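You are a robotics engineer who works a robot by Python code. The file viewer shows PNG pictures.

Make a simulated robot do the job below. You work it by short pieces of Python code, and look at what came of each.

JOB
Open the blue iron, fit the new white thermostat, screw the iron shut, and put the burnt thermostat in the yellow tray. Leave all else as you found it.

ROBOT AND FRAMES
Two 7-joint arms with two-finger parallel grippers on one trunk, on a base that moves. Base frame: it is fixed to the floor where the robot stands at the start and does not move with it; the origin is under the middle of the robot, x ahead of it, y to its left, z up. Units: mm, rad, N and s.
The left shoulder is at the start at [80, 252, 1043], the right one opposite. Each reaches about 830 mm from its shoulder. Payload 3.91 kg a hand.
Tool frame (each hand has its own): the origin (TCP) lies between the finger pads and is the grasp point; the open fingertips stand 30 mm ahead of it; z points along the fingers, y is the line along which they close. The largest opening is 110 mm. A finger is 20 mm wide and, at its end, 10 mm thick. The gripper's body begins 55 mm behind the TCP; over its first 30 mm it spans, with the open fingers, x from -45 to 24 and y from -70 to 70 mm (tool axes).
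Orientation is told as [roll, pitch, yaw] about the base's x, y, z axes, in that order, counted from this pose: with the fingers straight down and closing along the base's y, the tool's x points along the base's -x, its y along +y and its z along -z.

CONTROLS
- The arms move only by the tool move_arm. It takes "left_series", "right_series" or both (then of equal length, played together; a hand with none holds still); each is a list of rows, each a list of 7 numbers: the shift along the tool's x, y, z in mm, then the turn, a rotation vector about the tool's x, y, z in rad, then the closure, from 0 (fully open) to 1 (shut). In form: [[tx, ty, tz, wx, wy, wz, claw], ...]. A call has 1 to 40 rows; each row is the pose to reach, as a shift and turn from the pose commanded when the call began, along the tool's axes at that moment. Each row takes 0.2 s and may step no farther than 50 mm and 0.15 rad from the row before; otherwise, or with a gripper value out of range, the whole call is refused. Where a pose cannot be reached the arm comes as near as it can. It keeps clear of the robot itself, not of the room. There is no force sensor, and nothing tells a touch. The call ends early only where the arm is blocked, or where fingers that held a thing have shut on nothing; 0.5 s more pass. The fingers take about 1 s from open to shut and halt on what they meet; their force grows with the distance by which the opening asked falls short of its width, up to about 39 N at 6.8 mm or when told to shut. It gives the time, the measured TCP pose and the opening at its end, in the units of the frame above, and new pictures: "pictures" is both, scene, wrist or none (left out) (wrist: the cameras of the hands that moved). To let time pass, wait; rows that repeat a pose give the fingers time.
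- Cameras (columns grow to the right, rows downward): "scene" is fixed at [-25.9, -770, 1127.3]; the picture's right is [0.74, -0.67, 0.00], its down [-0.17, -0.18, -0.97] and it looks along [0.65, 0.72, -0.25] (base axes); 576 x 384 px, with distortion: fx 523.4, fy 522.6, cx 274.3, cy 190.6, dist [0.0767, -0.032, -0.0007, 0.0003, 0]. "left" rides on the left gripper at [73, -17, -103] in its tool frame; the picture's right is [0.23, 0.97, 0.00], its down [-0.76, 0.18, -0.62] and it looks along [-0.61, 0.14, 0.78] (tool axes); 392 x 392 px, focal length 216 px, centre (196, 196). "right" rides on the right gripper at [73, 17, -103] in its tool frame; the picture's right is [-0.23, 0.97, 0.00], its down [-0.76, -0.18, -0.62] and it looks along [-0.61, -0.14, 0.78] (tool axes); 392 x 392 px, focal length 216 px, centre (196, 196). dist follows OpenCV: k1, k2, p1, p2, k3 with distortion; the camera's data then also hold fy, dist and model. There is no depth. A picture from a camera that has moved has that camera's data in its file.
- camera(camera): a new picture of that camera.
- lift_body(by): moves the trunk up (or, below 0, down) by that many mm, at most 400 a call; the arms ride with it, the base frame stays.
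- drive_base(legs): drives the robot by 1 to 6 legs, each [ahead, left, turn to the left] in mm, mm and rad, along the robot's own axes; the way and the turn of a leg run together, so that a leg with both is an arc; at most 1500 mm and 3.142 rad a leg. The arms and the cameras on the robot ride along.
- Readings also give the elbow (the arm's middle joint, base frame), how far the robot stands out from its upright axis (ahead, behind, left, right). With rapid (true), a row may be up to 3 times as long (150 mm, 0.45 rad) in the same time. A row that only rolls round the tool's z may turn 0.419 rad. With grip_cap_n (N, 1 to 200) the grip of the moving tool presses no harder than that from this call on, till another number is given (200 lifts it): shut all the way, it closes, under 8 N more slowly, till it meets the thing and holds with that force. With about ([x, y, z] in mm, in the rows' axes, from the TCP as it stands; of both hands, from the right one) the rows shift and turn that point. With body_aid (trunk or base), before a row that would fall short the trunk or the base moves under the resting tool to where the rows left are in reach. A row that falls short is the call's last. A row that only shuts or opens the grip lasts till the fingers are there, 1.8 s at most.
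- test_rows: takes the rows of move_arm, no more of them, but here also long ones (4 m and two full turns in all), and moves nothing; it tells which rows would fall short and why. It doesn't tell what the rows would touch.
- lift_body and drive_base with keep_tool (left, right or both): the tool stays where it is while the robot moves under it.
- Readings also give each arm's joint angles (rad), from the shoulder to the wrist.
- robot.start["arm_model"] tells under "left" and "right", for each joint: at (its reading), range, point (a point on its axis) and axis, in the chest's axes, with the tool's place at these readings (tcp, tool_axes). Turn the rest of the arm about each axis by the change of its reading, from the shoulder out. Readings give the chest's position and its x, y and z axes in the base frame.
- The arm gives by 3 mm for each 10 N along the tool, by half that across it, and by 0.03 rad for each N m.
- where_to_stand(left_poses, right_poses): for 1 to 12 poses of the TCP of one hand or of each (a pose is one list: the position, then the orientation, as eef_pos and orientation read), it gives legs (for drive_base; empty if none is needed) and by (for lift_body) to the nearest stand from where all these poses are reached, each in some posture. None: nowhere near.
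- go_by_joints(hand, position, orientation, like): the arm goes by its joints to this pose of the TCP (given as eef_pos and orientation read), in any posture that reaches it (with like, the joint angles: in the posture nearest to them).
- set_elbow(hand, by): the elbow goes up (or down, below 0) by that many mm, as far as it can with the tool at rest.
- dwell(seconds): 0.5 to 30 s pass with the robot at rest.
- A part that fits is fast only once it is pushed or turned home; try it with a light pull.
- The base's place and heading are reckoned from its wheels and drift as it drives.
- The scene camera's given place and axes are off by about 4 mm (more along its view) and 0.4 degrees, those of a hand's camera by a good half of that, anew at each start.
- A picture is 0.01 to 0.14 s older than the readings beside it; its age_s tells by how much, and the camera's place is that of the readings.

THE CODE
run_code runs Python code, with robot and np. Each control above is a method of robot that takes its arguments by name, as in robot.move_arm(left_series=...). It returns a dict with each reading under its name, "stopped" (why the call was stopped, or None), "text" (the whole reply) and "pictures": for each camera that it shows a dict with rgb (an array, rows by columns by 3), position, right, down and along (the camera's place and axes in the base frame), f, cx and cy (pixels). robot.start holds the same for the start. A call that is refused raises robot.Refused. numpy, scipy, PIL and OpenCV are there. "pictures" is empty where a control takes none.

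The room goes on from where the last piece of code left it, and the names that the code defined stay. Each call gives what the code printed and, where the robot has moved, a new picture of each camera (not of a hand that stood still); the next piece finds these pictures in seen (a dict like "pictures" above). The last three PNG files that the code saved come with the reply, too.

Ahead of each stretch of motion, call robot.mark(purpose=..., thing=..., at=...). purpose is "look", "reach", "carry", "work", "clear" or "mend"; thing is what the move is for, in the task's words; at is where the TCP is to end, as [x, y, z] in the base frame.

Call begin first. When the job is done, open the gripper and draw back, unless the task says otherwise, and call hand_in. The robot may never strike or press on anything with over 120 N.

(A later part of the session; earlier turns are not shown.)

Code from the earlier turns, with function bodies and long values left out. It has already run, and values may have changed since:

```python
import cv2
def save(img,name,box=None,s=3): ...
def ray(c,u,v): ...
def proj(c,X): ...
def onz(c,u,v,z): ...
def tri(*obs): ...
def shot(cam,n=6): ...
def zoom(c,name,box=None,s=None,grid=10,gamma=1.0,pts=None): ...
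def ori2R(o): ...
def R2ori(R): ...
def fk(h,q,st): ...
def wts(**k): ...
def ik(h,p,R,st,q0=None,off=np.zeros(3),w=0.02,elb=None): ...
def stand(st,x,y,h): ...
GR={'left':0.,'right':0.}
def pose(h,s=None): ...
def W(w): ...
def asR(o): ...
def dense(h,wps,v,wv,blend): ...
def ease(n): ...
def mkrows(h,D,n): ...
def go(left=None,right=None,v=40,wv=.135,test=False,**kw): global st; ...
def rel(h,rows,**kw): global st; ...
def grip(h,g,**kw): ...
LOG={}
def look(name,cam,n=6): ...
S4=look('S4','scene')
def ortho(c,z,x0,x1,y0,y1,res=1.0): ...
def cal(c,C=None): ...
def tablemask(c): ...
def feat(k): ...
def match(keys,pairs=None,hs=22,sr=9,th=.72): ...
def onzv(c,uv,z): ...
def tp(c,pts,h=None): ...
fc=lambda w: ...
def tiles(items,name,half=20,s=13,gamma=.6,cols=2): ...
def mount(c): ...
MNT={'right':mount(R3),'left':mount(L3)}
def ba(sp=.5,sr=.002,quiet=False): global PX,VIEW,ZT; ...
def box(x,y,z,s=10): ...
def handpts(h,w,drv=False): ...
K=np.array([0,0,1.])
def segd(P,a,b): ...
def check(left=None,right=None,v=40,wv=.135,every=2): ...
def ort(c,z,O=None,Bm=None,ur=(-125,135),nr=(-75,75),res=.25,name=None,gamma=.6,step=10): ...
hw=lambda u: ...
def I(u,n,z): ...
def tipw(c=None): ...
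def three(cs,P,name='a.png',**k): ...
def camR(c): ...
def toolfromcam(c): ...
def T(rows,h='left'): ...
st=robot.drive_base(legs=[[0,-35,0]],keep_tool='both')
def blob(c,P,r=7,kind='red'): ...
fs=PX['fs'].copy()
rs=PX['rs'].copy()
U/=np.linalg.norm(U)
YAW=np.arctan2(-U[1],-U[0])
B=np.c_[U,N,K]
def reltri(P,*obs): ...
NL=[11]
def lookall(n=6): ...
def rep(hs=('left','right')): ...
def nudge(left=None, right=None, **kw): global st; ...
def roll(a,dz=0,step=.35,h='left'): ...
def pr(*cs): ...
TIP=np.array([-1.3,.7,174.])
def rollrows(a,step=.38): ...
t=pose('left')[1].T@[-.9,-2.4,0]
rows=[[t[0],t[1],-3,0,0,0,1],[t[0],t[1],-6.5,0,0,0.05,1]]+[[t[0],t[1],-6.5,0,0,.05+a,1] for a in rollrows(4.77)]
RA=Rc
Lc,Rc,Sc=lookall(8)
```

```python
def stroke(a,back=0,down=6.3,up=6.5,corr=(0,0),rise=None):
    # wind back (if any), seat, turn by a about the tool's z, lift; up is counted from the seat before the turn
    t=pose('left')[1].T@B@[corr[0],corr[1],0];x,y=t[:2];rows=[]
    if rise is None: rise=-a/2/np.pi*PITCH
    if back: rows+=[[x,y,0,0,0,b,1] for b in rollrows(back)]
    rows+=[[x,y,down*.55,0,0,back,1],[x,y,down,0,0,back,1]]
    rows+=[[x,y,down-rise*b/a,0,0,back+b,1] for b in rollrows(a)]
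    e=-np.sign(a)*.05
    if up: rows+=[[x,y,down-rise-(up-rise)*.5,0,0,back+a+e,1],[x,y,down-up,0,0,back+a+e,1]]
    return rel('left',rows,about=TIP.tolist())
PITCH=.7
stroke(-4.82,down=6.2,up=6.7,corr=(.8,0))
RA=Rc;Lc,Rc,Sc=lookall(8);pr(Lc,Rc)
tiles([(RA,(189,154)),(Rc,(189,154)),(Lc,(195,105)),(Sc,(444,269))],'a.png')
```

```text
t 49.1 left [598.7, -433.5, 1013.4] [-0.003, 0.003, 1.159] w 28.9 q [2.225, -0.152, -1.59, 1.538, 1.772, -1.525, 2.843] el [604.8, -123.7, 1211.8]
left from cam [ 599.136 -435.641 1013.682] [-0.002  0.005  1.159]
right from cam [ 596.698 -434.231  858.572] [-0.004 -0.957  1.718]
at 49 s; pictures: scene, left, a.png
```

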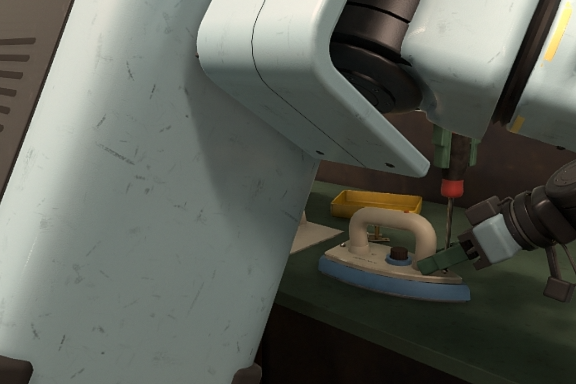

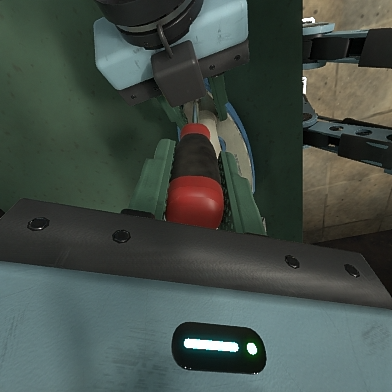

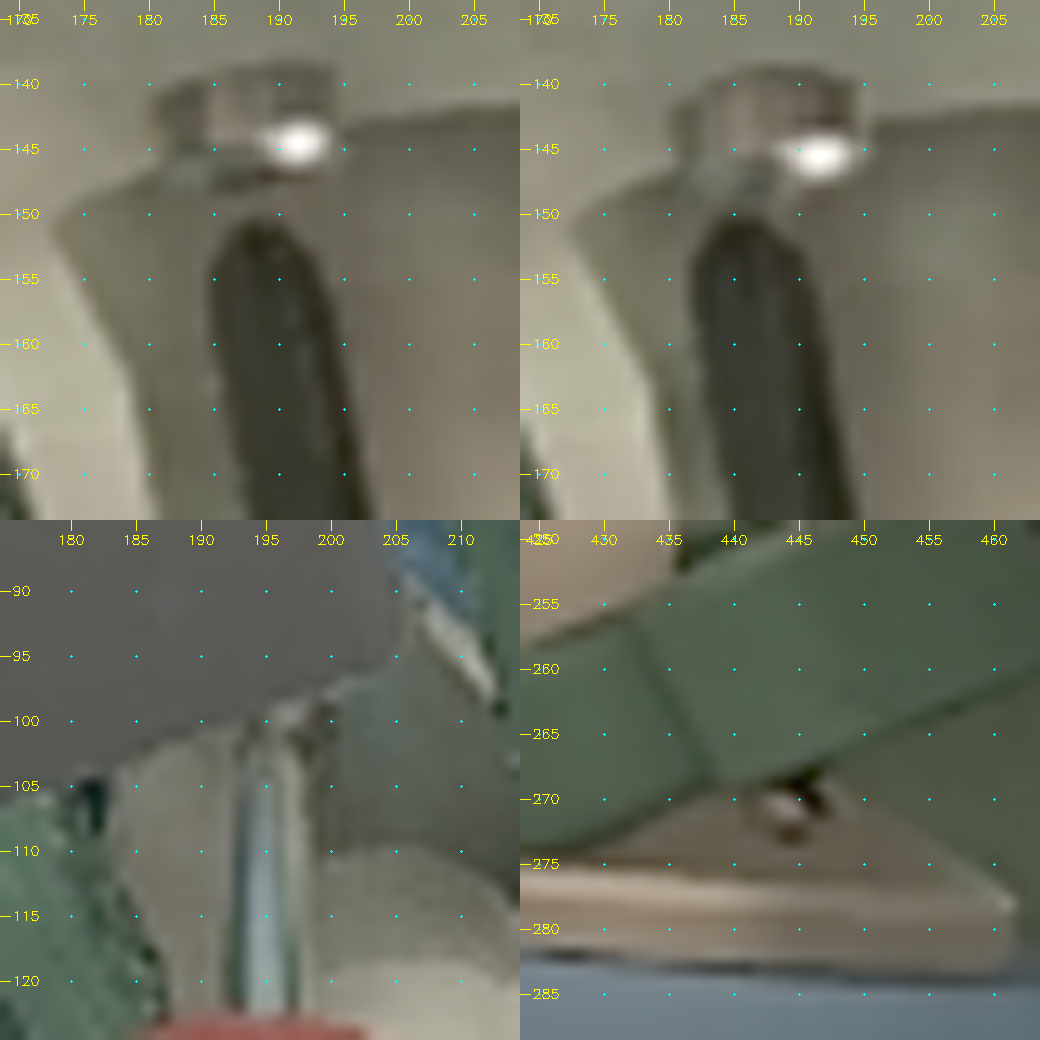

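```python
def glint(c,box=(184,136,200,175)):
    x0,y0,x1,y1=box;a=c['rgb'][y0:y1,x0:x1].astype(float).mean(2);v,u=np.unravel_index(cv2.GaussianBlur(a,(0,0),1).argmax(),a.shape)
    yy,xx=np.mgrid[:a.shape[0],:a.shape[1]];m=np.clip(a-170,0,None)*(abs(yy-v)<4)*(abs(xx-u)<5);return np.array([x0+(m*xx).sum()/m.sum(),y0+(m*yy).sum()/m.sum()])
print([glint(LOG[f'R{i}']) for i in range(13,NL[0]+1)])
def stroke(a,back=0,down=6.3,up=6.5,corr=(0,0),rise=None,pre=0):
    t=pose('left')[1].T@B@[corr[0],corr[1],0];x,y=t[:2];rows=[]
    if rise is None: rise=-a/2/np.pi*PITCH
    if back: rows+=[[x,y,-pre,0,0,b,1] for b in rollrows(back)]
    rows+=[[x,y,down*.55,0,0,back,1],[x,y,down,0,0,back,1]]
    rows+=[[x,y,down-rise*b/a,0,0,back+b,1] for b in rollrows(a)]
    e=-np.sign(a)*.05
    if up: rows+=[[x,y,down-rise-(up-rise)*.5,0,0,back+a+e,1],[x,y,down-up,0,0,back+a+e,1]]
    return rel('left',rows,about=TIP.tolist())
stroke(-4.82,back=4.77,down=6.15,up=8.0,pre=1.3)
RA=Rc;Lc,Rc,Sc=lookall(8);pr(Lc,Rc);print(glint(Rc))
tiles([(RA,(189,154)),(Rc,(189,154)),(Lc,(195,105)),(Sc,(444,269))],'a.png')
```

```text
[array([191.025, 144.371]), array([190.821, 144.451]), array([190.929, 144.574]), array([191.503, 144.502]), array([191.657, 145.466])]
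t 55.9 left [597.1, -434.3, 1016.6] [-0.004, 0.003, 1.158] w 28.9 q [2.194, -0.15, -1.546, 1.543, 1.735, -1.569, 2.855] el [607.3, -125.3, 1200.3]
left from cam [ 596.849 -434.305 1015.423] [-0.006  0.007  1.16 ]
right from cam [ 596.736 -434.43   858.563] [-0.004 -0.957  1.717]
[191.718 146.513]
at 56 s; pictures: scene, a.png
```

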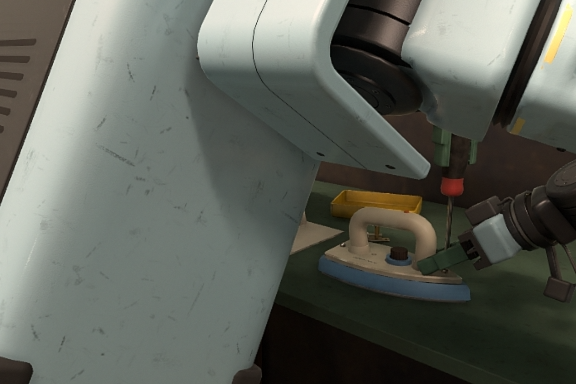

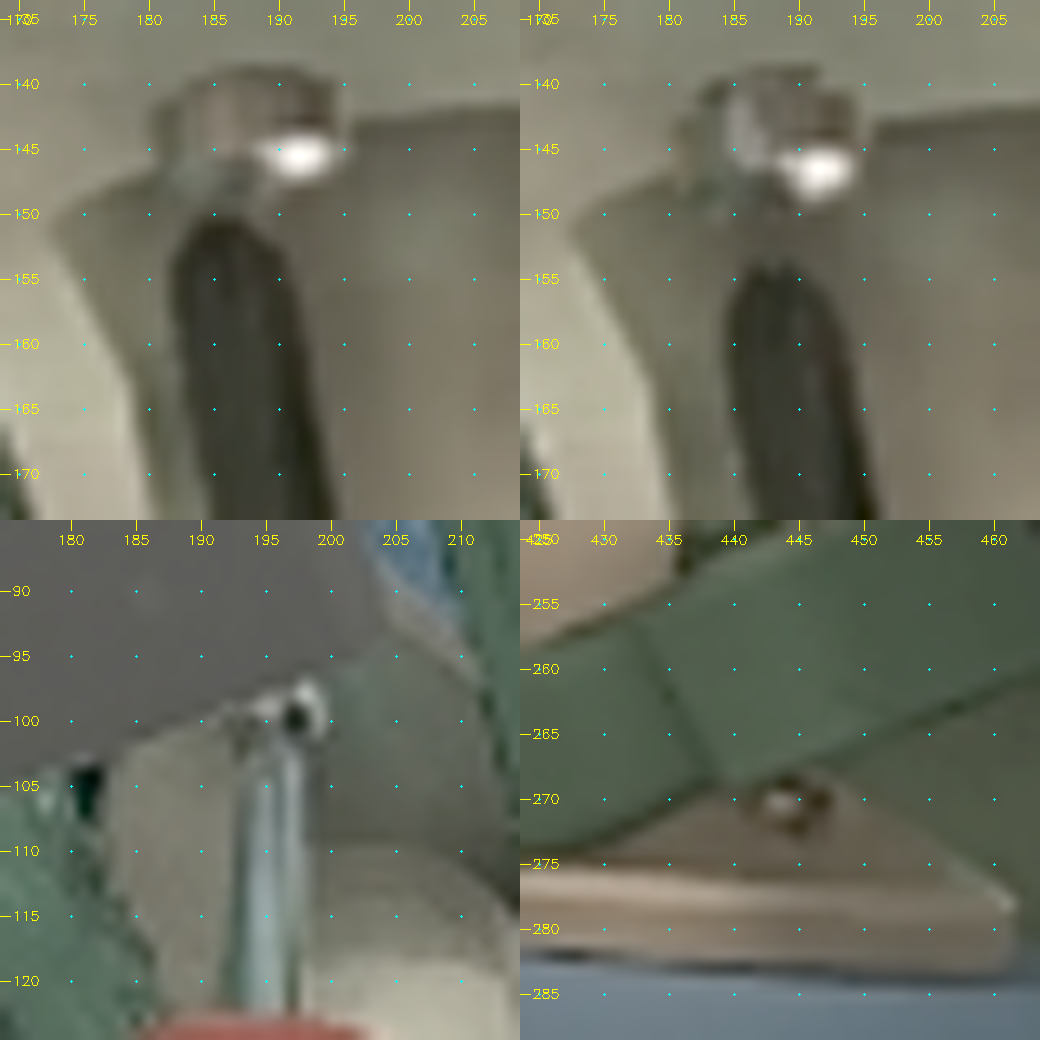

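```python
PITCH=.8
hist=[Rc]
for i in range(3):
    g0=glint(Rc)
    if stroke(-4.82,back=4.77,down=7.4,up=8.0): break
    Lc,Rc,Sc=lookall(6);hist.append(Rc);d=glint(Rc)-g0;print('rise px',d)
    if not(.55<d[1]<1.6 and abs(d[0])<1.2): break
tiles([(c,(189,154)) for c in hist[-4:]],'a.png')
```

```text
t 62.8 left [598.5, -434.4, 1017.1] [-0.004, 0.002, 1.151] w 28.9 q [2.175, -0.152, -1.525, 1.538, 1.714, -1.593, 2.848] el [607.5, -123.7, 1193.2]
rise px [0.158 1.047]
t 69.7 left [597.3, -434.7, 1018.0] [-0.003, 0.001, 1.159] w 28.9 q [2.149, -0.154, -1.494, 1.539, 1.686, -1.628, 2.861] el [611.8, -124.7, 1185.5]
rise px [0.29  1.236]
t 76.4 left [596.9, -433.7, 1018.0] [-0.006, 0.006, 1.16] w 28.9 q [2.124, -0.154, -1.473, 1.546, 1.662, -1.648, 2.869] el [608.0, -126.2, 1178.9]
rise px [-0.268  0.68 ]
at 76 s; pictures: scene, a.png
```

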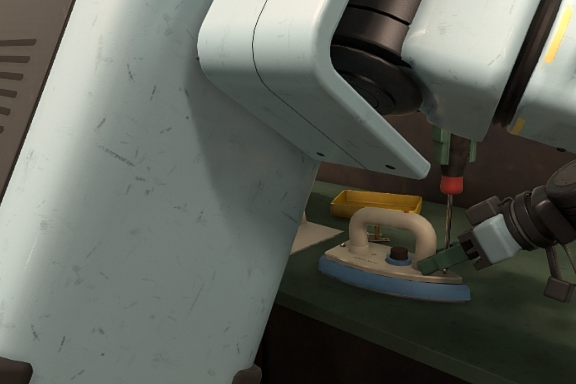

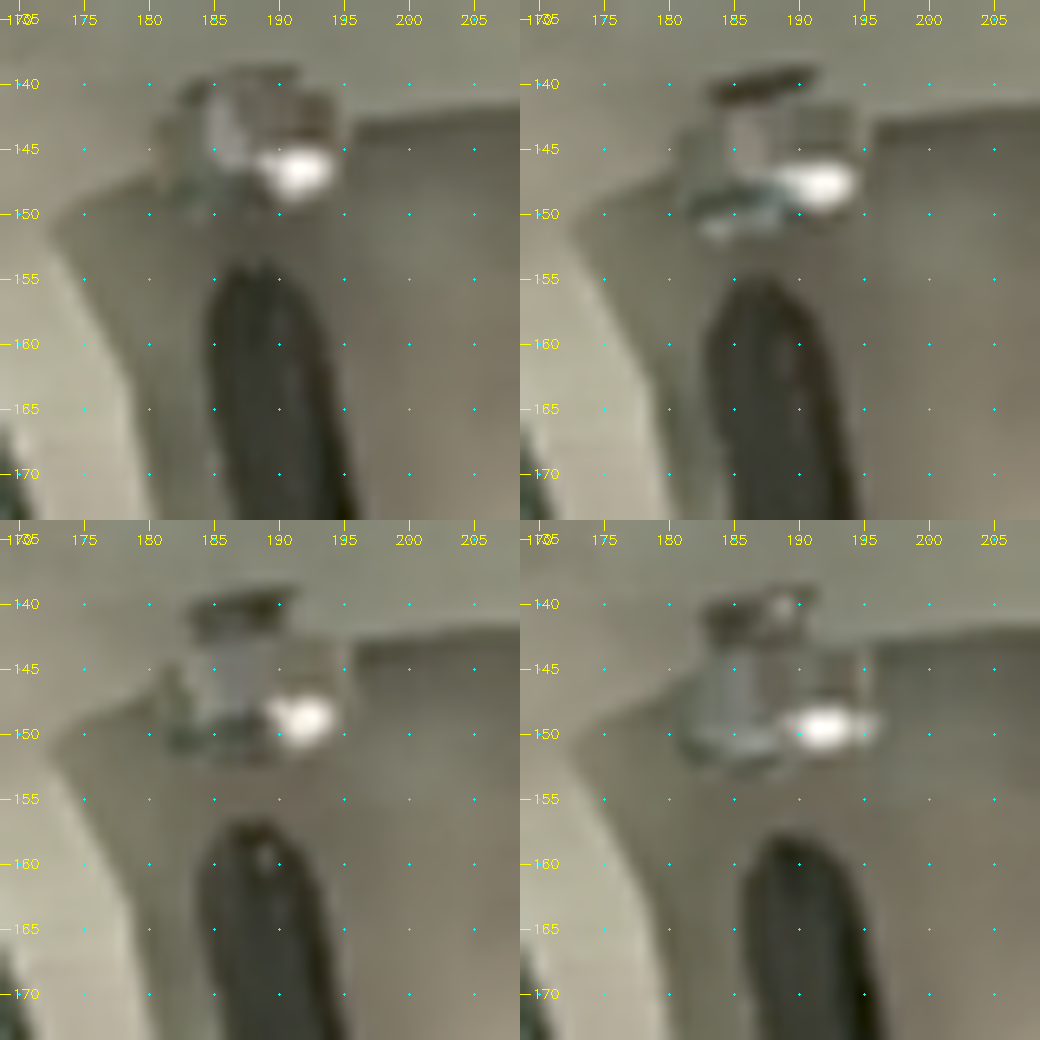

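```python
for i in range(3):
    g0=glint(Rc)
    if stroke(-4.82,back=4.77,down=7.4,up=8.0): break
    Lc,Rc,Sc=lookall(6);hist.append(Rc);d=glint(Rc)-g0;print('rise px',d)
    if not(.6<d[1]<1.6 and abs(d[0])<1.2) or st['left_elbow'][2]<1162: break
tiles([(c,(189,154)) for c in hist[-4:]],'a.png')
```

```text
t 83.1 left [596.1, -434.5, 1019.7] [-0.008, -0.002, 1.154] w 28.9 q [2.096, -0.162, -1.442, 1.543, 1.628, -1.689, 2.869] el [609.8, -128.2, 1170.7]
rise px [-0.04  -0.011]
at 83 s; pictures: scene, a.png
```

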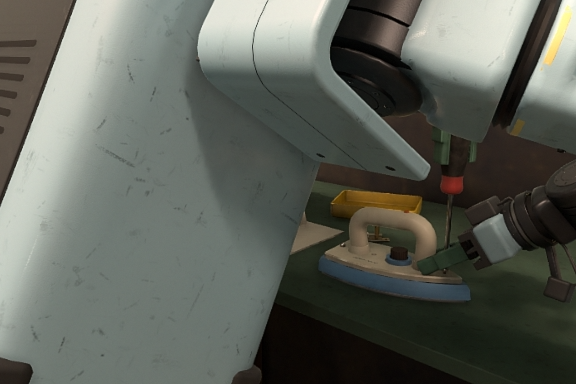

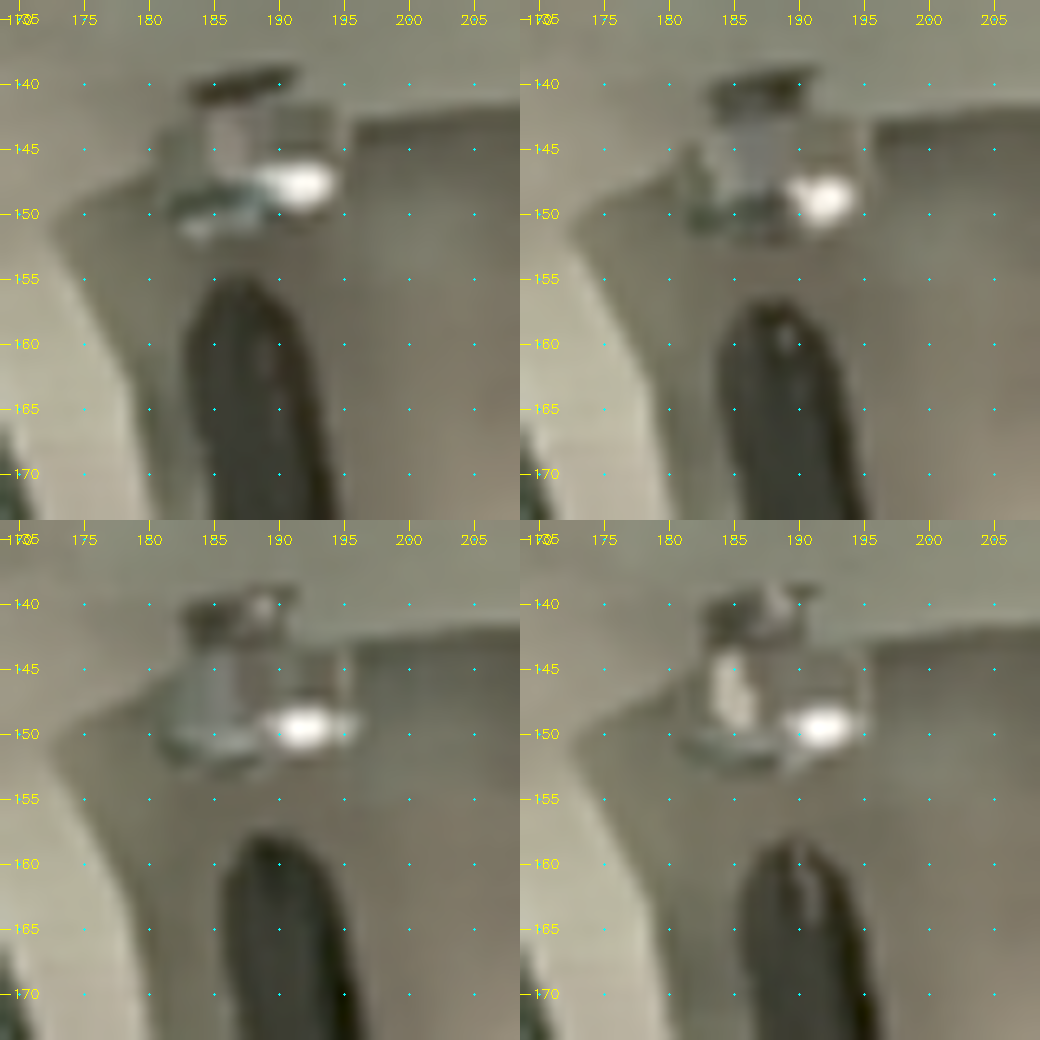

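```python
def arc(P,n):
    # rounded polyline sampled with easing
    P=np.array(P,float)
    L=np.r_[0,np.cumsum(np.linalg.norm(np.diff(P,axis=0),axis=1))];t=ease(n)*L[-1]
    return np.c_[[np.interp(t,L,P[:,i]) for i in range(3)]].T
def hop(P,a,n=15):
    R=pose('left')[1];Q=arc(P,n);A=a*ease(n)
    Rv=ori2R([0,0,st['left_orientation'][2]])
    return rel('left',[[*(Rv.T@B@q),0,0,b,1] for q,b in zip(Q,A)],about=TIP.tolist())
print((tipw()-fs)@B,(toolfromcam(Lc)[0]+toolfromcam(Lc)[1]@TIP-fs)@B)
DS=np.linalg.norm(fs-rs)
robot.mark(purpose='carry',thing='screwdriver to the rear screw of the blue iron',at=(rs+K*182).tolist())
hop([(0,0,0),(0,0,58),(-8,0,76),(-28,0,84),(-DS+28,0,84),(-DS+6,0,76),(-DS,0,58),(-DS,0,-2)],4.9,n=16)
Lc,Rc,Sc=lookall(8);pr(Lc);print((tipw()-rs)@B)
three([Lc,Sc],rs,half=12,s=22)
```

```text
[ 0.717  0.856 10.202] [1.346 0.544 9.89 ]
Traceback (most recent call last):
  File "code50", line 14, in <module>
    hop([(0,0,0),(0,0,58),(-8,0,76),(-28,0,84),(-DS+28,0,84),(-DS+6,0,76),(-DS,0,58),(-DS,0,-2)],4.9,n=16)
    ~~~^^^^^^^^^^^^^^^^^^^^^^^^^^^^^^^^^^^^^^^^^^^^^^^^^^^^^^^^^^^^^^^^^^^^^^^^^^^^^^^^^^^^^^^^^^^^^^^^^^^
  File "code50", line 10, in hop
    return rel('left',[[*(Rv.T@B@q),0,0,b,1] for q,b in zip(Q,A)],about=TIP.tolist())
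  File "code12", line 37, in rel
    st=robot.move_arm(**{h+'_series':[[float(x) for x in r] for r in rows]},**kw);GR[h]=rows[-1][6];rep([h]);return st['stopped']
Refused: row 2 steps farther than a row can; nothing moved
at 83 s; pictures: scene
```

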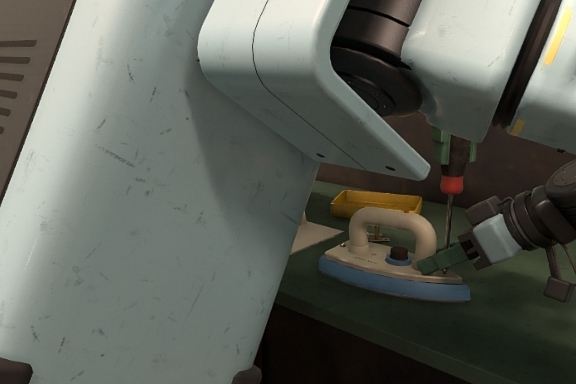

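```python
def hop(P,a,n=15):
    Q=arc(P,n);A=a*ease(n)
    Rv=ori2R([0,0,st['left_orientation'][2]])
    return rel('left',[[*(Rv.T@B@q),0,0,b,1] for q,b in zip(Q,A)],about=TIP.tolist(),rapid=True)
hop([(0,0,0),(0,0,58),(-8,0,76),(-28,0,84),(-DS+28,0,84),(-DS+6,0,76),(-DS,0,58),(-DS,0,-2)],4.9,n=19)
Lc,Rc,Sc=lookall(8);pr(Lc);print((tipw()-rs)@B)
three([Lc,Sc],rs,half=12,s=22)
```

```text
t 87.3 left [574.2, -272.9, 1017.4] [-0.002, 0.002, 2.537] w 28.9 q [2.072, 0.318, -1.412, 2.094, 1.695, -1.7, -1.958] el [610.2, 29.8, 1162.9]
left from cam [ 574.024 -273.837 1017.91 ] [-0.002  0.003  2.538]
[1.32  0.219 7.948]
at 87 s; pictures: scene, left, a.png
```

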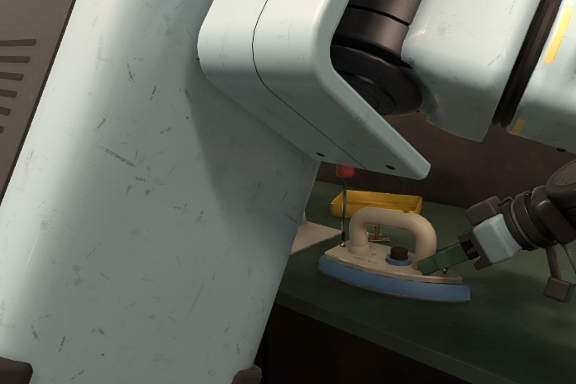

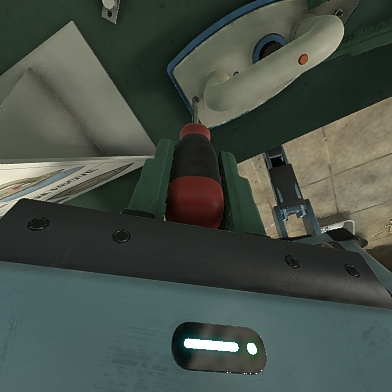

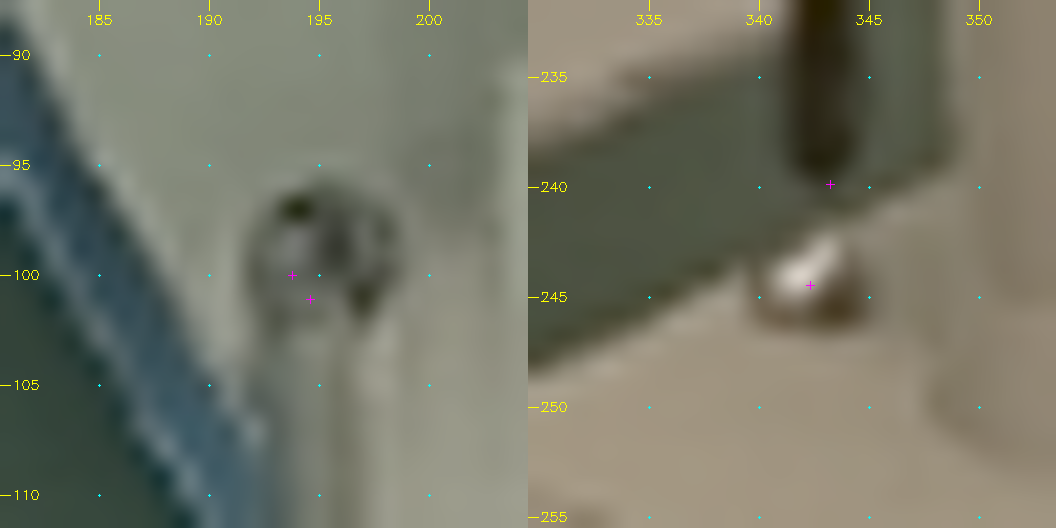

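```python
robot.mark(purpose='work',thing='rear screw of the blue iron',at=(rs+K*173).tolist())
st=robot.set_elbow(hand='left',by=80);rep(['left'])
SA=Sc;Lc,Rc,Sc=lookall(8);pr(Lc);print((tipw()-rs)@B)
three([Lc,Sc],rs,half=12,s=22)
```

```text
t 88.2 left [573.9, -273.1, 1017.4] [-0.001, 0.002, 2.539] w 28.9 q [2.32, 0.328, -1.642, 2.094, 1.822, -1.456, -2.0] el [599.7, 36.7, 1238.0]
left from cam [ 573.343 -272.847 1017.909] [-0.002  0.004  2.54 ]
[ 1.604 -0.226  7.949]
at 88 s; pictures: scene, a.png
```

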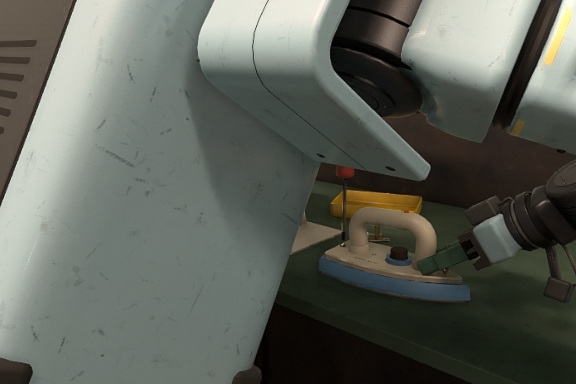

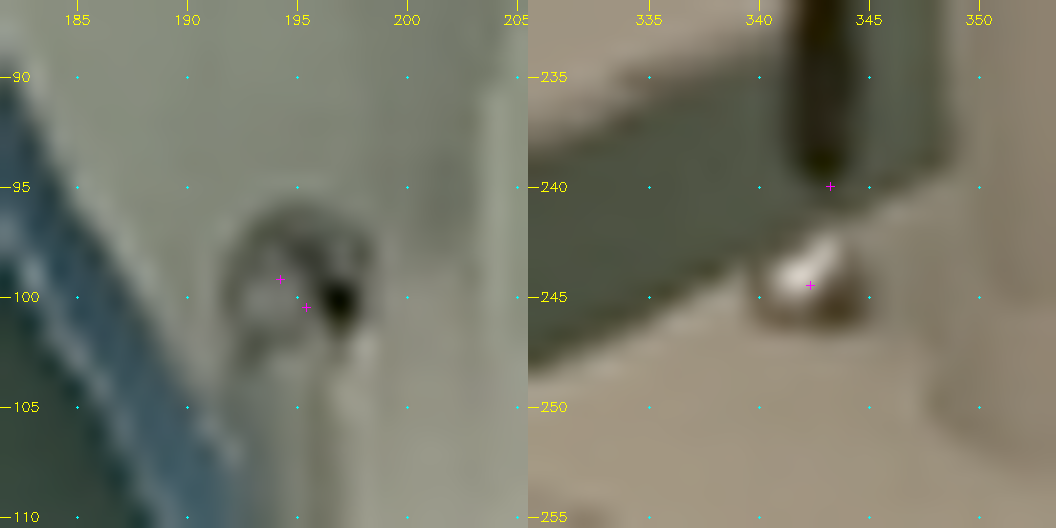

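```python
hs=[Sc];hl=[Lc]
stroke(-4.82,down=9.3,up=8.0,rise=.5)
Lc,Rc,Sc=lookall(8);hs.append(Sc);hl.append(Lc)
tiles([(c,(342,243)) for c in hs[-2:]]+[(c,(195,100)) for c in hl[-2:]],'a.png',half=12,s=22)
```

```text
t 92.2 left [574.7, -272.2, 1015.8] [-0.003, 0.003, 1.024] w 28.9 q [2.686, 0.236, -2.0, 2.096, 2.061, -1.077, 2.616] el [555.2, 7.2, 1336.9]
at 92 s; pictures: scene, left, a.png
```

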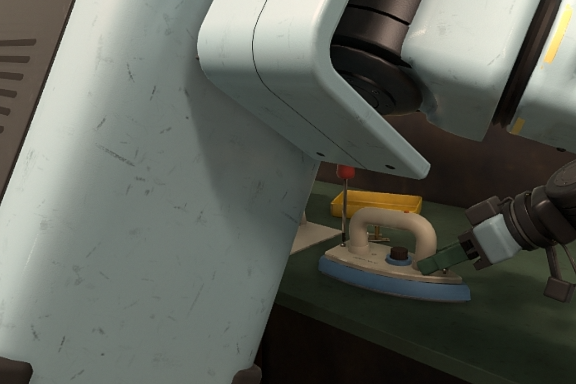

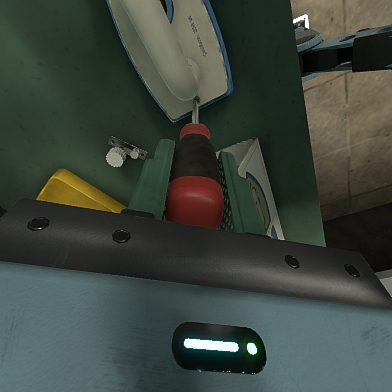

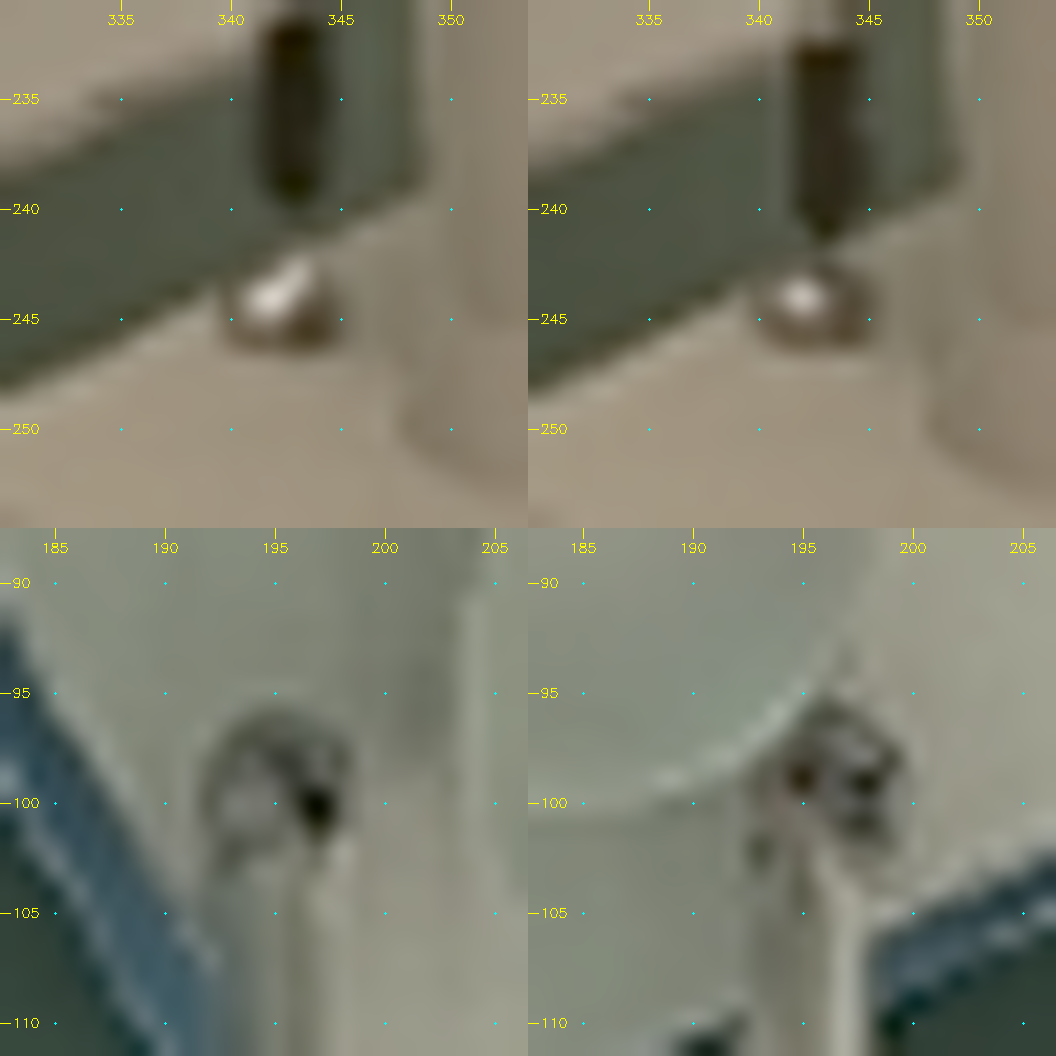

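```python
for i in range(2):
    if stroke(-4.82,back=4.77,down=7.4,up=8.0): break
    Lc,Rc,Sc=lookall(8);hs.append(Sc);hl.append(Lc)
tiles([(c,(342,243)) for c in hs[-4:]],'a.png',half=12,s=22)
```

```text
t 99.0 left [572.1, -274.2, 1015.2] [-0.004, 0.003, 1.023] w 28.9 q [2.63, 0.257, -1.95, 2.1, 2.016, -1.127, 2.653] el [560.2, 13.4, 1324.8]
t 105.9 left [572.6, -274.0, 1015.1] [-0.002, 0.002, 1.029] w 28.9 q [2.597, 0.269, -1.911, 2.096, 1.993, -1.171, 2.672] el [568.3, 13.8, 1313.6]
at 106 s; pictures: scene, a.png
```

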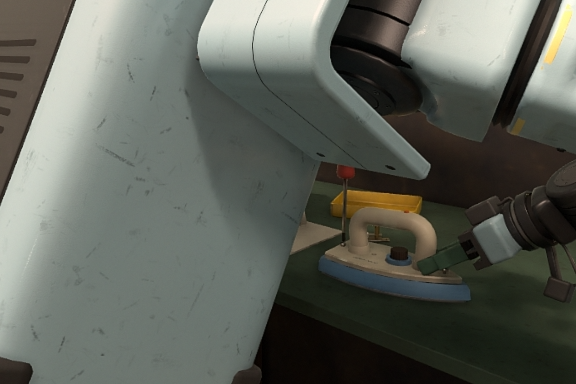

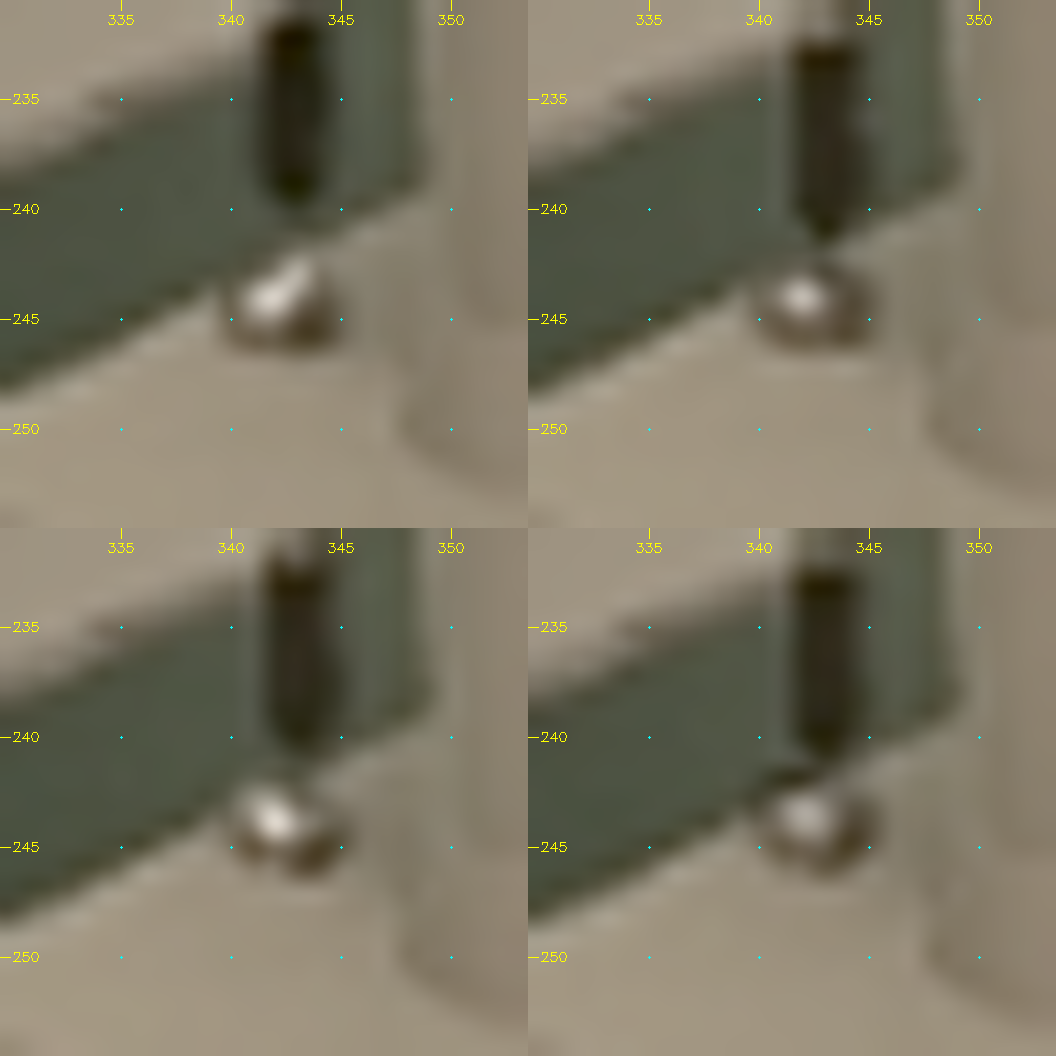

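```python
for dn in (7.2,7.7,7.7):
    if stroke(-4.82,back=4.77,down=dn,up=8.3,pre=.6 if dn<7.5 else 0): break
    Lc,Rc,Sc=lookall(10);hs.append(Sc);hl.append(Lc)
tiles([(c,(342,242)) for c in hs[-6:]],'a.png',half=9,s=20,cols=3)
```

```text
t 112.8 left [572.4, -275.7, 1017.2] [-0.001, -0.002, 1.021] w 28.9 q [2.541, 0.281, -1.859, 2.094, 1.951, -1.23, 2.698] el [575.1, 19.8, 1298.0]
t 119.4 left [573.8, -273.5, 1017.6] [-0.003, 0.003, 1.029] w 28.9 q [2.499, 0.3, -1.82, 2.098, 1.927, -1.267, 2.716] el [581.7, 26.2, 1290.3]
t 126.0 left [573.4, -273.8, 1017.6] [-0.007, -0.002, 1.024] w 28.9 q [2.463, 0.311, -1.773, 2.098, 1.901, -1.316, 2.73] el [585.7, 26.1, 1274.2]
at 126 s; pictures: scene, left, a.png
```

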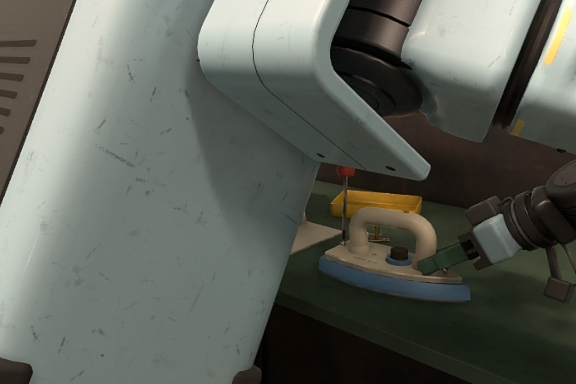

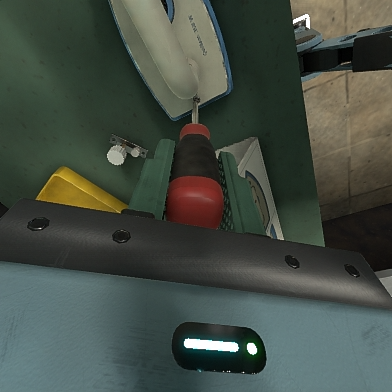

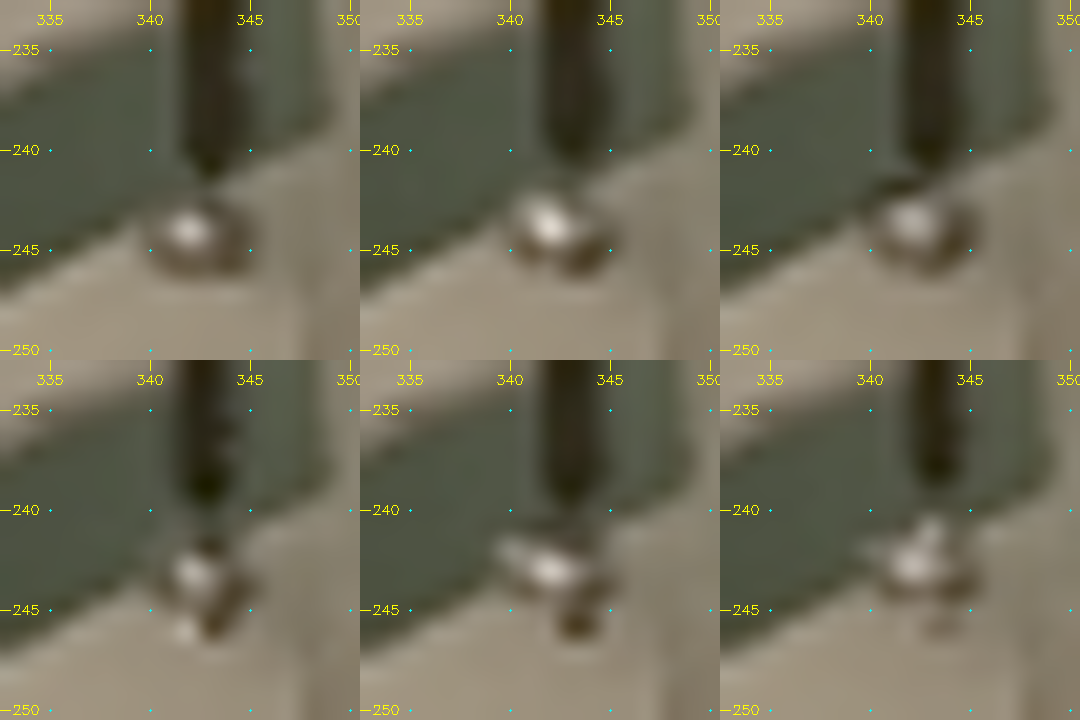

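```python
RV=ori2R([0,0,YAW])
pl=pose('left')[0]
LPARK=np.array([485,-185,1070.])
Lw=[(pl+[0,0,22],None),(pl+[-25,15,45],[0,0,.75]),(LPARK,[0,0,0])]
p=pose('right')[0]
Rw=[(p+K*25+U*3,None,W(46)),(I(60,0,930),ori2R([0,-.6,YAW]),W(50)),(I(-3,0,945),RV,W(50))]
check(Lw,Rw,every=1);go(Lw,Rw,test=True)
```

```text
0 LR 130 L-Rarm 196 iron 8 7 card 86 232 [130, 354] minz 832 l[ 2.5  0.3 -1.8  2.1  1.9 -1.3  2.7] 0.0 r[ 1.5  1.1 -1.4  2.1  2.  -0.8 -1.2] 0.0
1 LR 133 L-Rarm 195 iron 12 10 card 89 232 [144, 352] minz 857 l[ 2.5  0.3 -1.7  2.1  2.  -1.4  2.7] 0.0 r[ 1.5  1.1 -1.4  2.1  2.  -0.8 -1.1] 0.0
2 LR 133 L-Rarm 182 iron 20 11 card 84 225 [155, 332] minz 876 l[ 2.5  0.3 -1.7  2.1  2.  -1.4  2.6] 0.0 r[ 1.6  1.1 -1.5  2.2  1.8 -0.8 -0.8] 0.0
3 LR 135 L-Rarm 167 iron 32 11 card 77 218 [164, 311] minz 889 l[ 2.5  0.4 -1.7  2.2  2.  -1.4  2.5] 0.0 r[ 1.7  1.  -1.5  2.2  1.7 -0.9 -0.6] 0.0
4 LR 139 L-Rarm 149 iron 48 12 card 68 210 [167, 289] minz 900 l[ 2.5  0.4 -1.6  2.2  2.  -1.4  2.4] 0.0 r[ 1.8  0.9 -1.5  2.3  1.6 -1.  -0.5] 0.0
5 LR 128 L-Rarm 132 iron 63 12 card 61 201 [166, 262] minz 902 l[ 2.5  0.4 -1.6  2.3  2.  -1.4  2.3] 0.0 r[ 1.9  0.8 -1.5  2.3  1.6 -1.1 -0.3] 0.0
6 LR 117 L-Rarm 117 iron 72 12 card 56 187 [164, 234] minz 905 l[ 2.5  0.5 -1.6  2.3  2.  -1.4  2.2] 0.0 r[ 1.9  0.7 -1.5  2.3  1.5 -1.2 -0.2] 0.0
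7 LR 104 L-Rarm 97 iron 82 12 card 57 167 [162, 206] minz 908 l[ 2.5  0.5 -1.6  2.4  2.  -1.5  2.1] 0.0 r[ 2.   0.6 -1.6  2.2  1.5 -1.3 -0.1] 0.0
8 LR 85 L-Rarm 73 iron 93 12 card 60 148 [160, 178] minz 911 l[ 2.5  0.6 -1.5  2.4  2.  -1.5  2. ] 0.0 r[ 2.   0.5 -1.6  2.2  1.5 -1.4 -0.1] 0.0
9 LR 67 L-Rarm 58 iron 102 13 card 65 133 [158, 158] minz 914 l[ 2.5  0.6 -1.5  2.5  2.  -1.5  1.9] 0.0 r[ 2.   0.4 -1.6  2.2  1.6 -1.5 -0. ] 0.0
10 LR 61 L-Rarm 54 iron 106 14 card 67 129 [158, 151] minz 915 l[ 2.5  0.6 -1.5  2.5  2.1 -1.5  1.9] 0.0 r[ 2.1  0.4 -1.6  2.1  1.6 -1.5  0. ] 0.0
left hand would fall short: row 9, 10, 11 (row 9: the arm would meet the robot's body; short by 13.0 mm and 0.105 rad; the last pose is in reach with the trunk moved by 50.0 mm; with body_aid the robot looks for a place from which the rows are in reach)
at 126 s; pictures: scene
```

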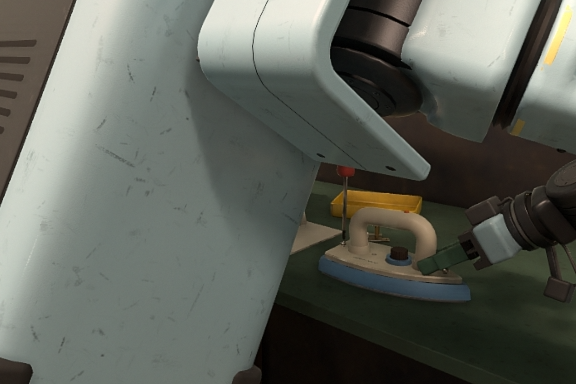

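```python
LPARK=np.array([545,-160,1110.])
Lw=[(pl+[0,0,22],None),(pl+[-15,20,55],[0,0,.75]),(LPARK,[0,0,0])]
check(Lw,Rw,every=2)
def ok(left=None,right=None,v=40,wv=.135):
    D={h:dense(h,w,v,wv,0) for h,w in (('left',left),('right',right)) if w};n=int(np.ceil(max(d[0][-1] for d in D.values())))+2
    t=robot.test_rows(**{h+'_series':mkrows(h,d,n) for h,d in D.items()})['text']
    if 'every row' not in t: print(t)
    return 'every row' in t
if ok(Lw,Rw):
    robot.mark(purpose='reach',thing='handle of the blue iron',at=I(-3,0,945).tolist())
    go(Lw,Rw)
    Lc,Rc,Sc=lookall(8);pr(Lc,Rc)
    zoom(Sc,'a.png',(305,170,485,310),gamma=.7)
    zoom(Rc,'b.png',(40,0,360,250),gamma=.7,pts=proj(cal(Rc),[fs+K*3.2,PX['lamp']]))
```

```text
0 LR 130 L-Rarm 196 iron 8 7 card 86 232 [130, 354] minz 832 l[ 2.5  0.3 -1.8  2.1  1.9 -1.3  2.7] 0.0 r[ 1.5  1.1 -1.4  2.1  2.  -0.8 -1.2] 0.0
2 LR 136 L-Rarm 185 iron 22 11 card 81 225 [157, 332] minz 876 l[ 2.5  0.4 -1.7  2.1  2.  -1.4  2.5] 0.0 r[ 1.6  1.1 -1.5  2.2  1.8 -0.8 -0.8] 0.0
4 LR 148 L-Rarm 156 iron 53 12 card 59 210 [169, 289] minz 900 l[ 2.5  0.4 -1.6  2.2  2.  -1.5  2.3] 0.0 r[ 1.8  0.9 -1.5  2.3  1.6 -1.  -0.5] 0.0
6 LR 134 L-Rarm 123 iron 87 12 card 35 187 [166, 234] minz 905 l[ 2.5  0.5 -1.6  2.2  2.  -1.5  2. ] 0.0 r[ 1.9  0.7 -1.5  2.3  1.5 -1.2 -0.2] 0.0
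8 LR 103 L-Rarm 89 iron 120 12 card 31 148 [162, 178] minz 911 l[ 2.5  0.7 -1.5  2.3  2.1 -1.6  1.8] 0.0 r[ 2.   0.5 -1.6  2.2  1.5 -1.4 -0.1] 0.0
10 LR 83 L-Rarm 68 iron 136 14 card 34 129 [160, 151] minz 915 l[ 2.5  0.7 -1.5  2.3  2.1 -1.6  1.6] 0.0 r[ 2.1  0.4 -1.6  2.1  1.6 -1.5  0. ] 0.0
t 128.7 left [544.9, -159.7, 1110.7] [-0.001, 0.005, 0.002] w 28.9 q [2.466, 0.703, -1.464, 2.276, 2.086, -1.639, 1.613] el [530.3, 146.2, 1264.3]
t 128.7 right [584.8, -349.8, 942.1] [-0.004, 0.001, 1.71] w 48.7 q [2.049, 0.417, -1.635, 2.147, 1.557, -1.515, 0.017] el [601.0, -656.0, 1153.3]
left from cam [ 543.229 -161.359 1112.103] [-0.001  0.005  0.002]
right from cam [ 584.503 -348.905  943.527] [-0.003  0.     1.713]
at 129 s; pictures: scene, right, left, a.png, b.png
```

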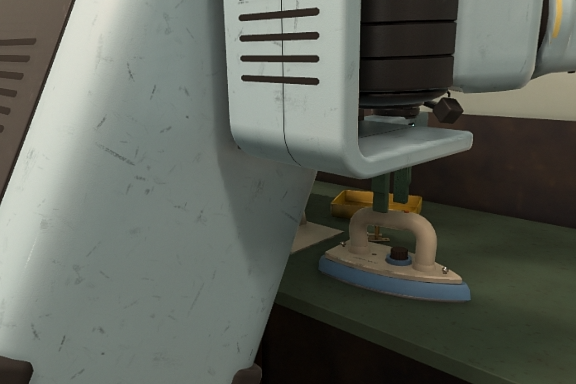

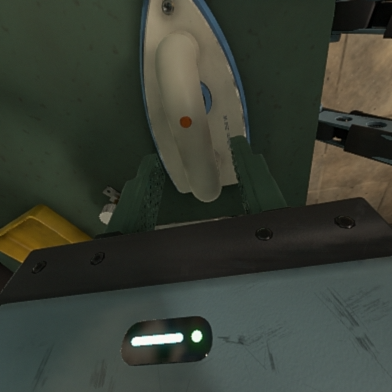

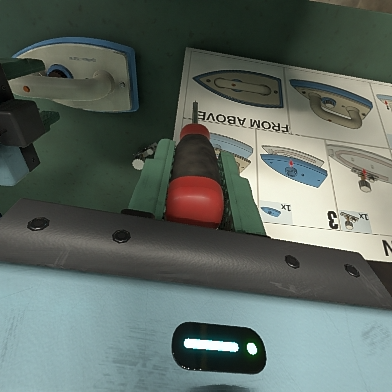

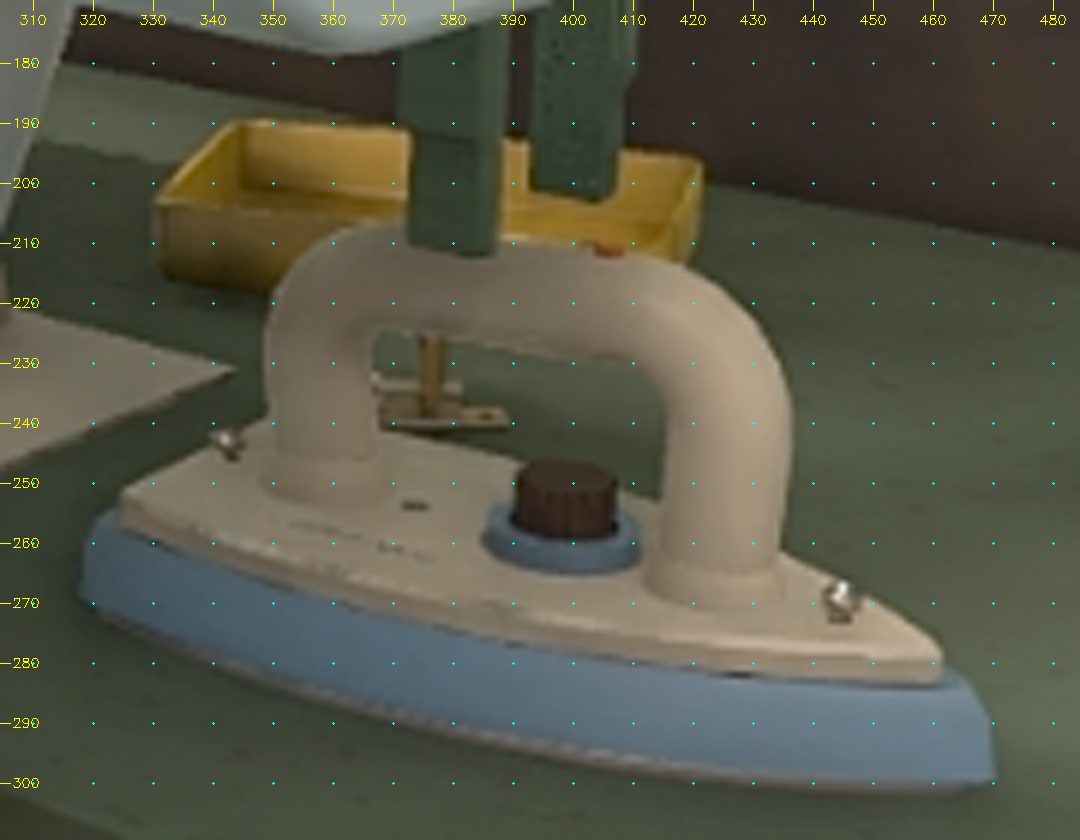

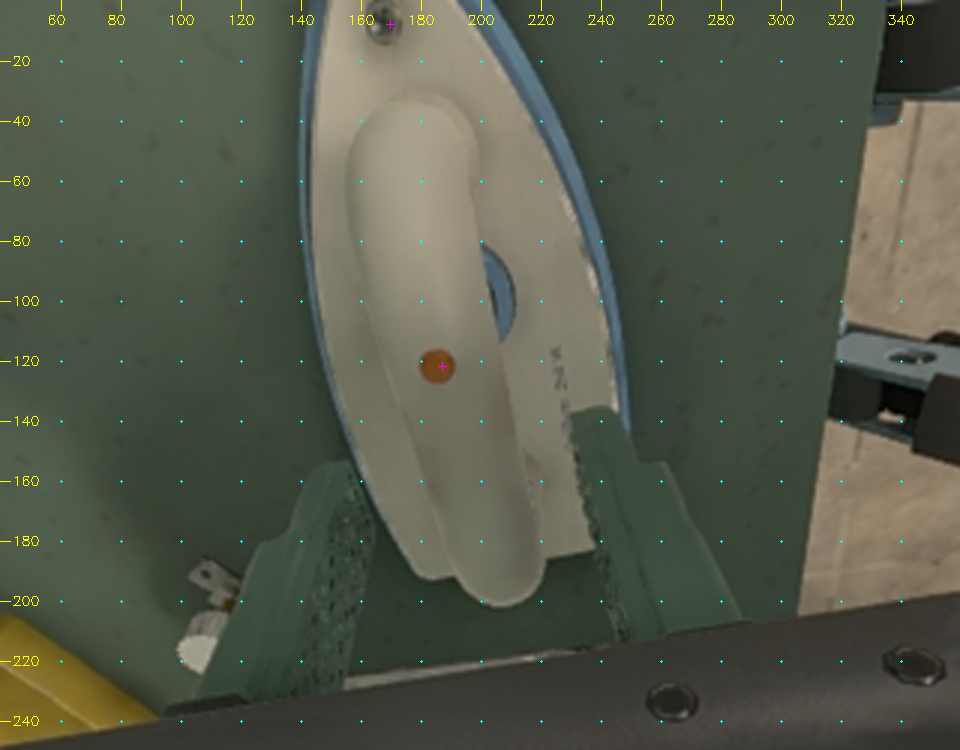

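```python
ML=cal(MNT['left']);MR=cal(MNT['right'])
print(onz(MR,*blob(Rc,PX['lamp'],10),33.5),onz(MR,167.7,7.5,943-839))
Sx=look('Sx','scene',25)
tiles([(S4,(342,243)),(Sx,(342,243),proj(cal(Sx),[rs-K*2,rs+K*1.2,rs+K*5.2])),(S4,(444,270)),(Sx,(444,270),proj(cal(Sx),[fs-K*2,fs+K*1.2,fs+K*5.2]))],'a.png',half=8,s=32,gamma=.7)
```

```text
[24.844 -0.633 33.5  ] [ 84.881  -0.893 104.   ]
at 129 s; pictures: a.png
```

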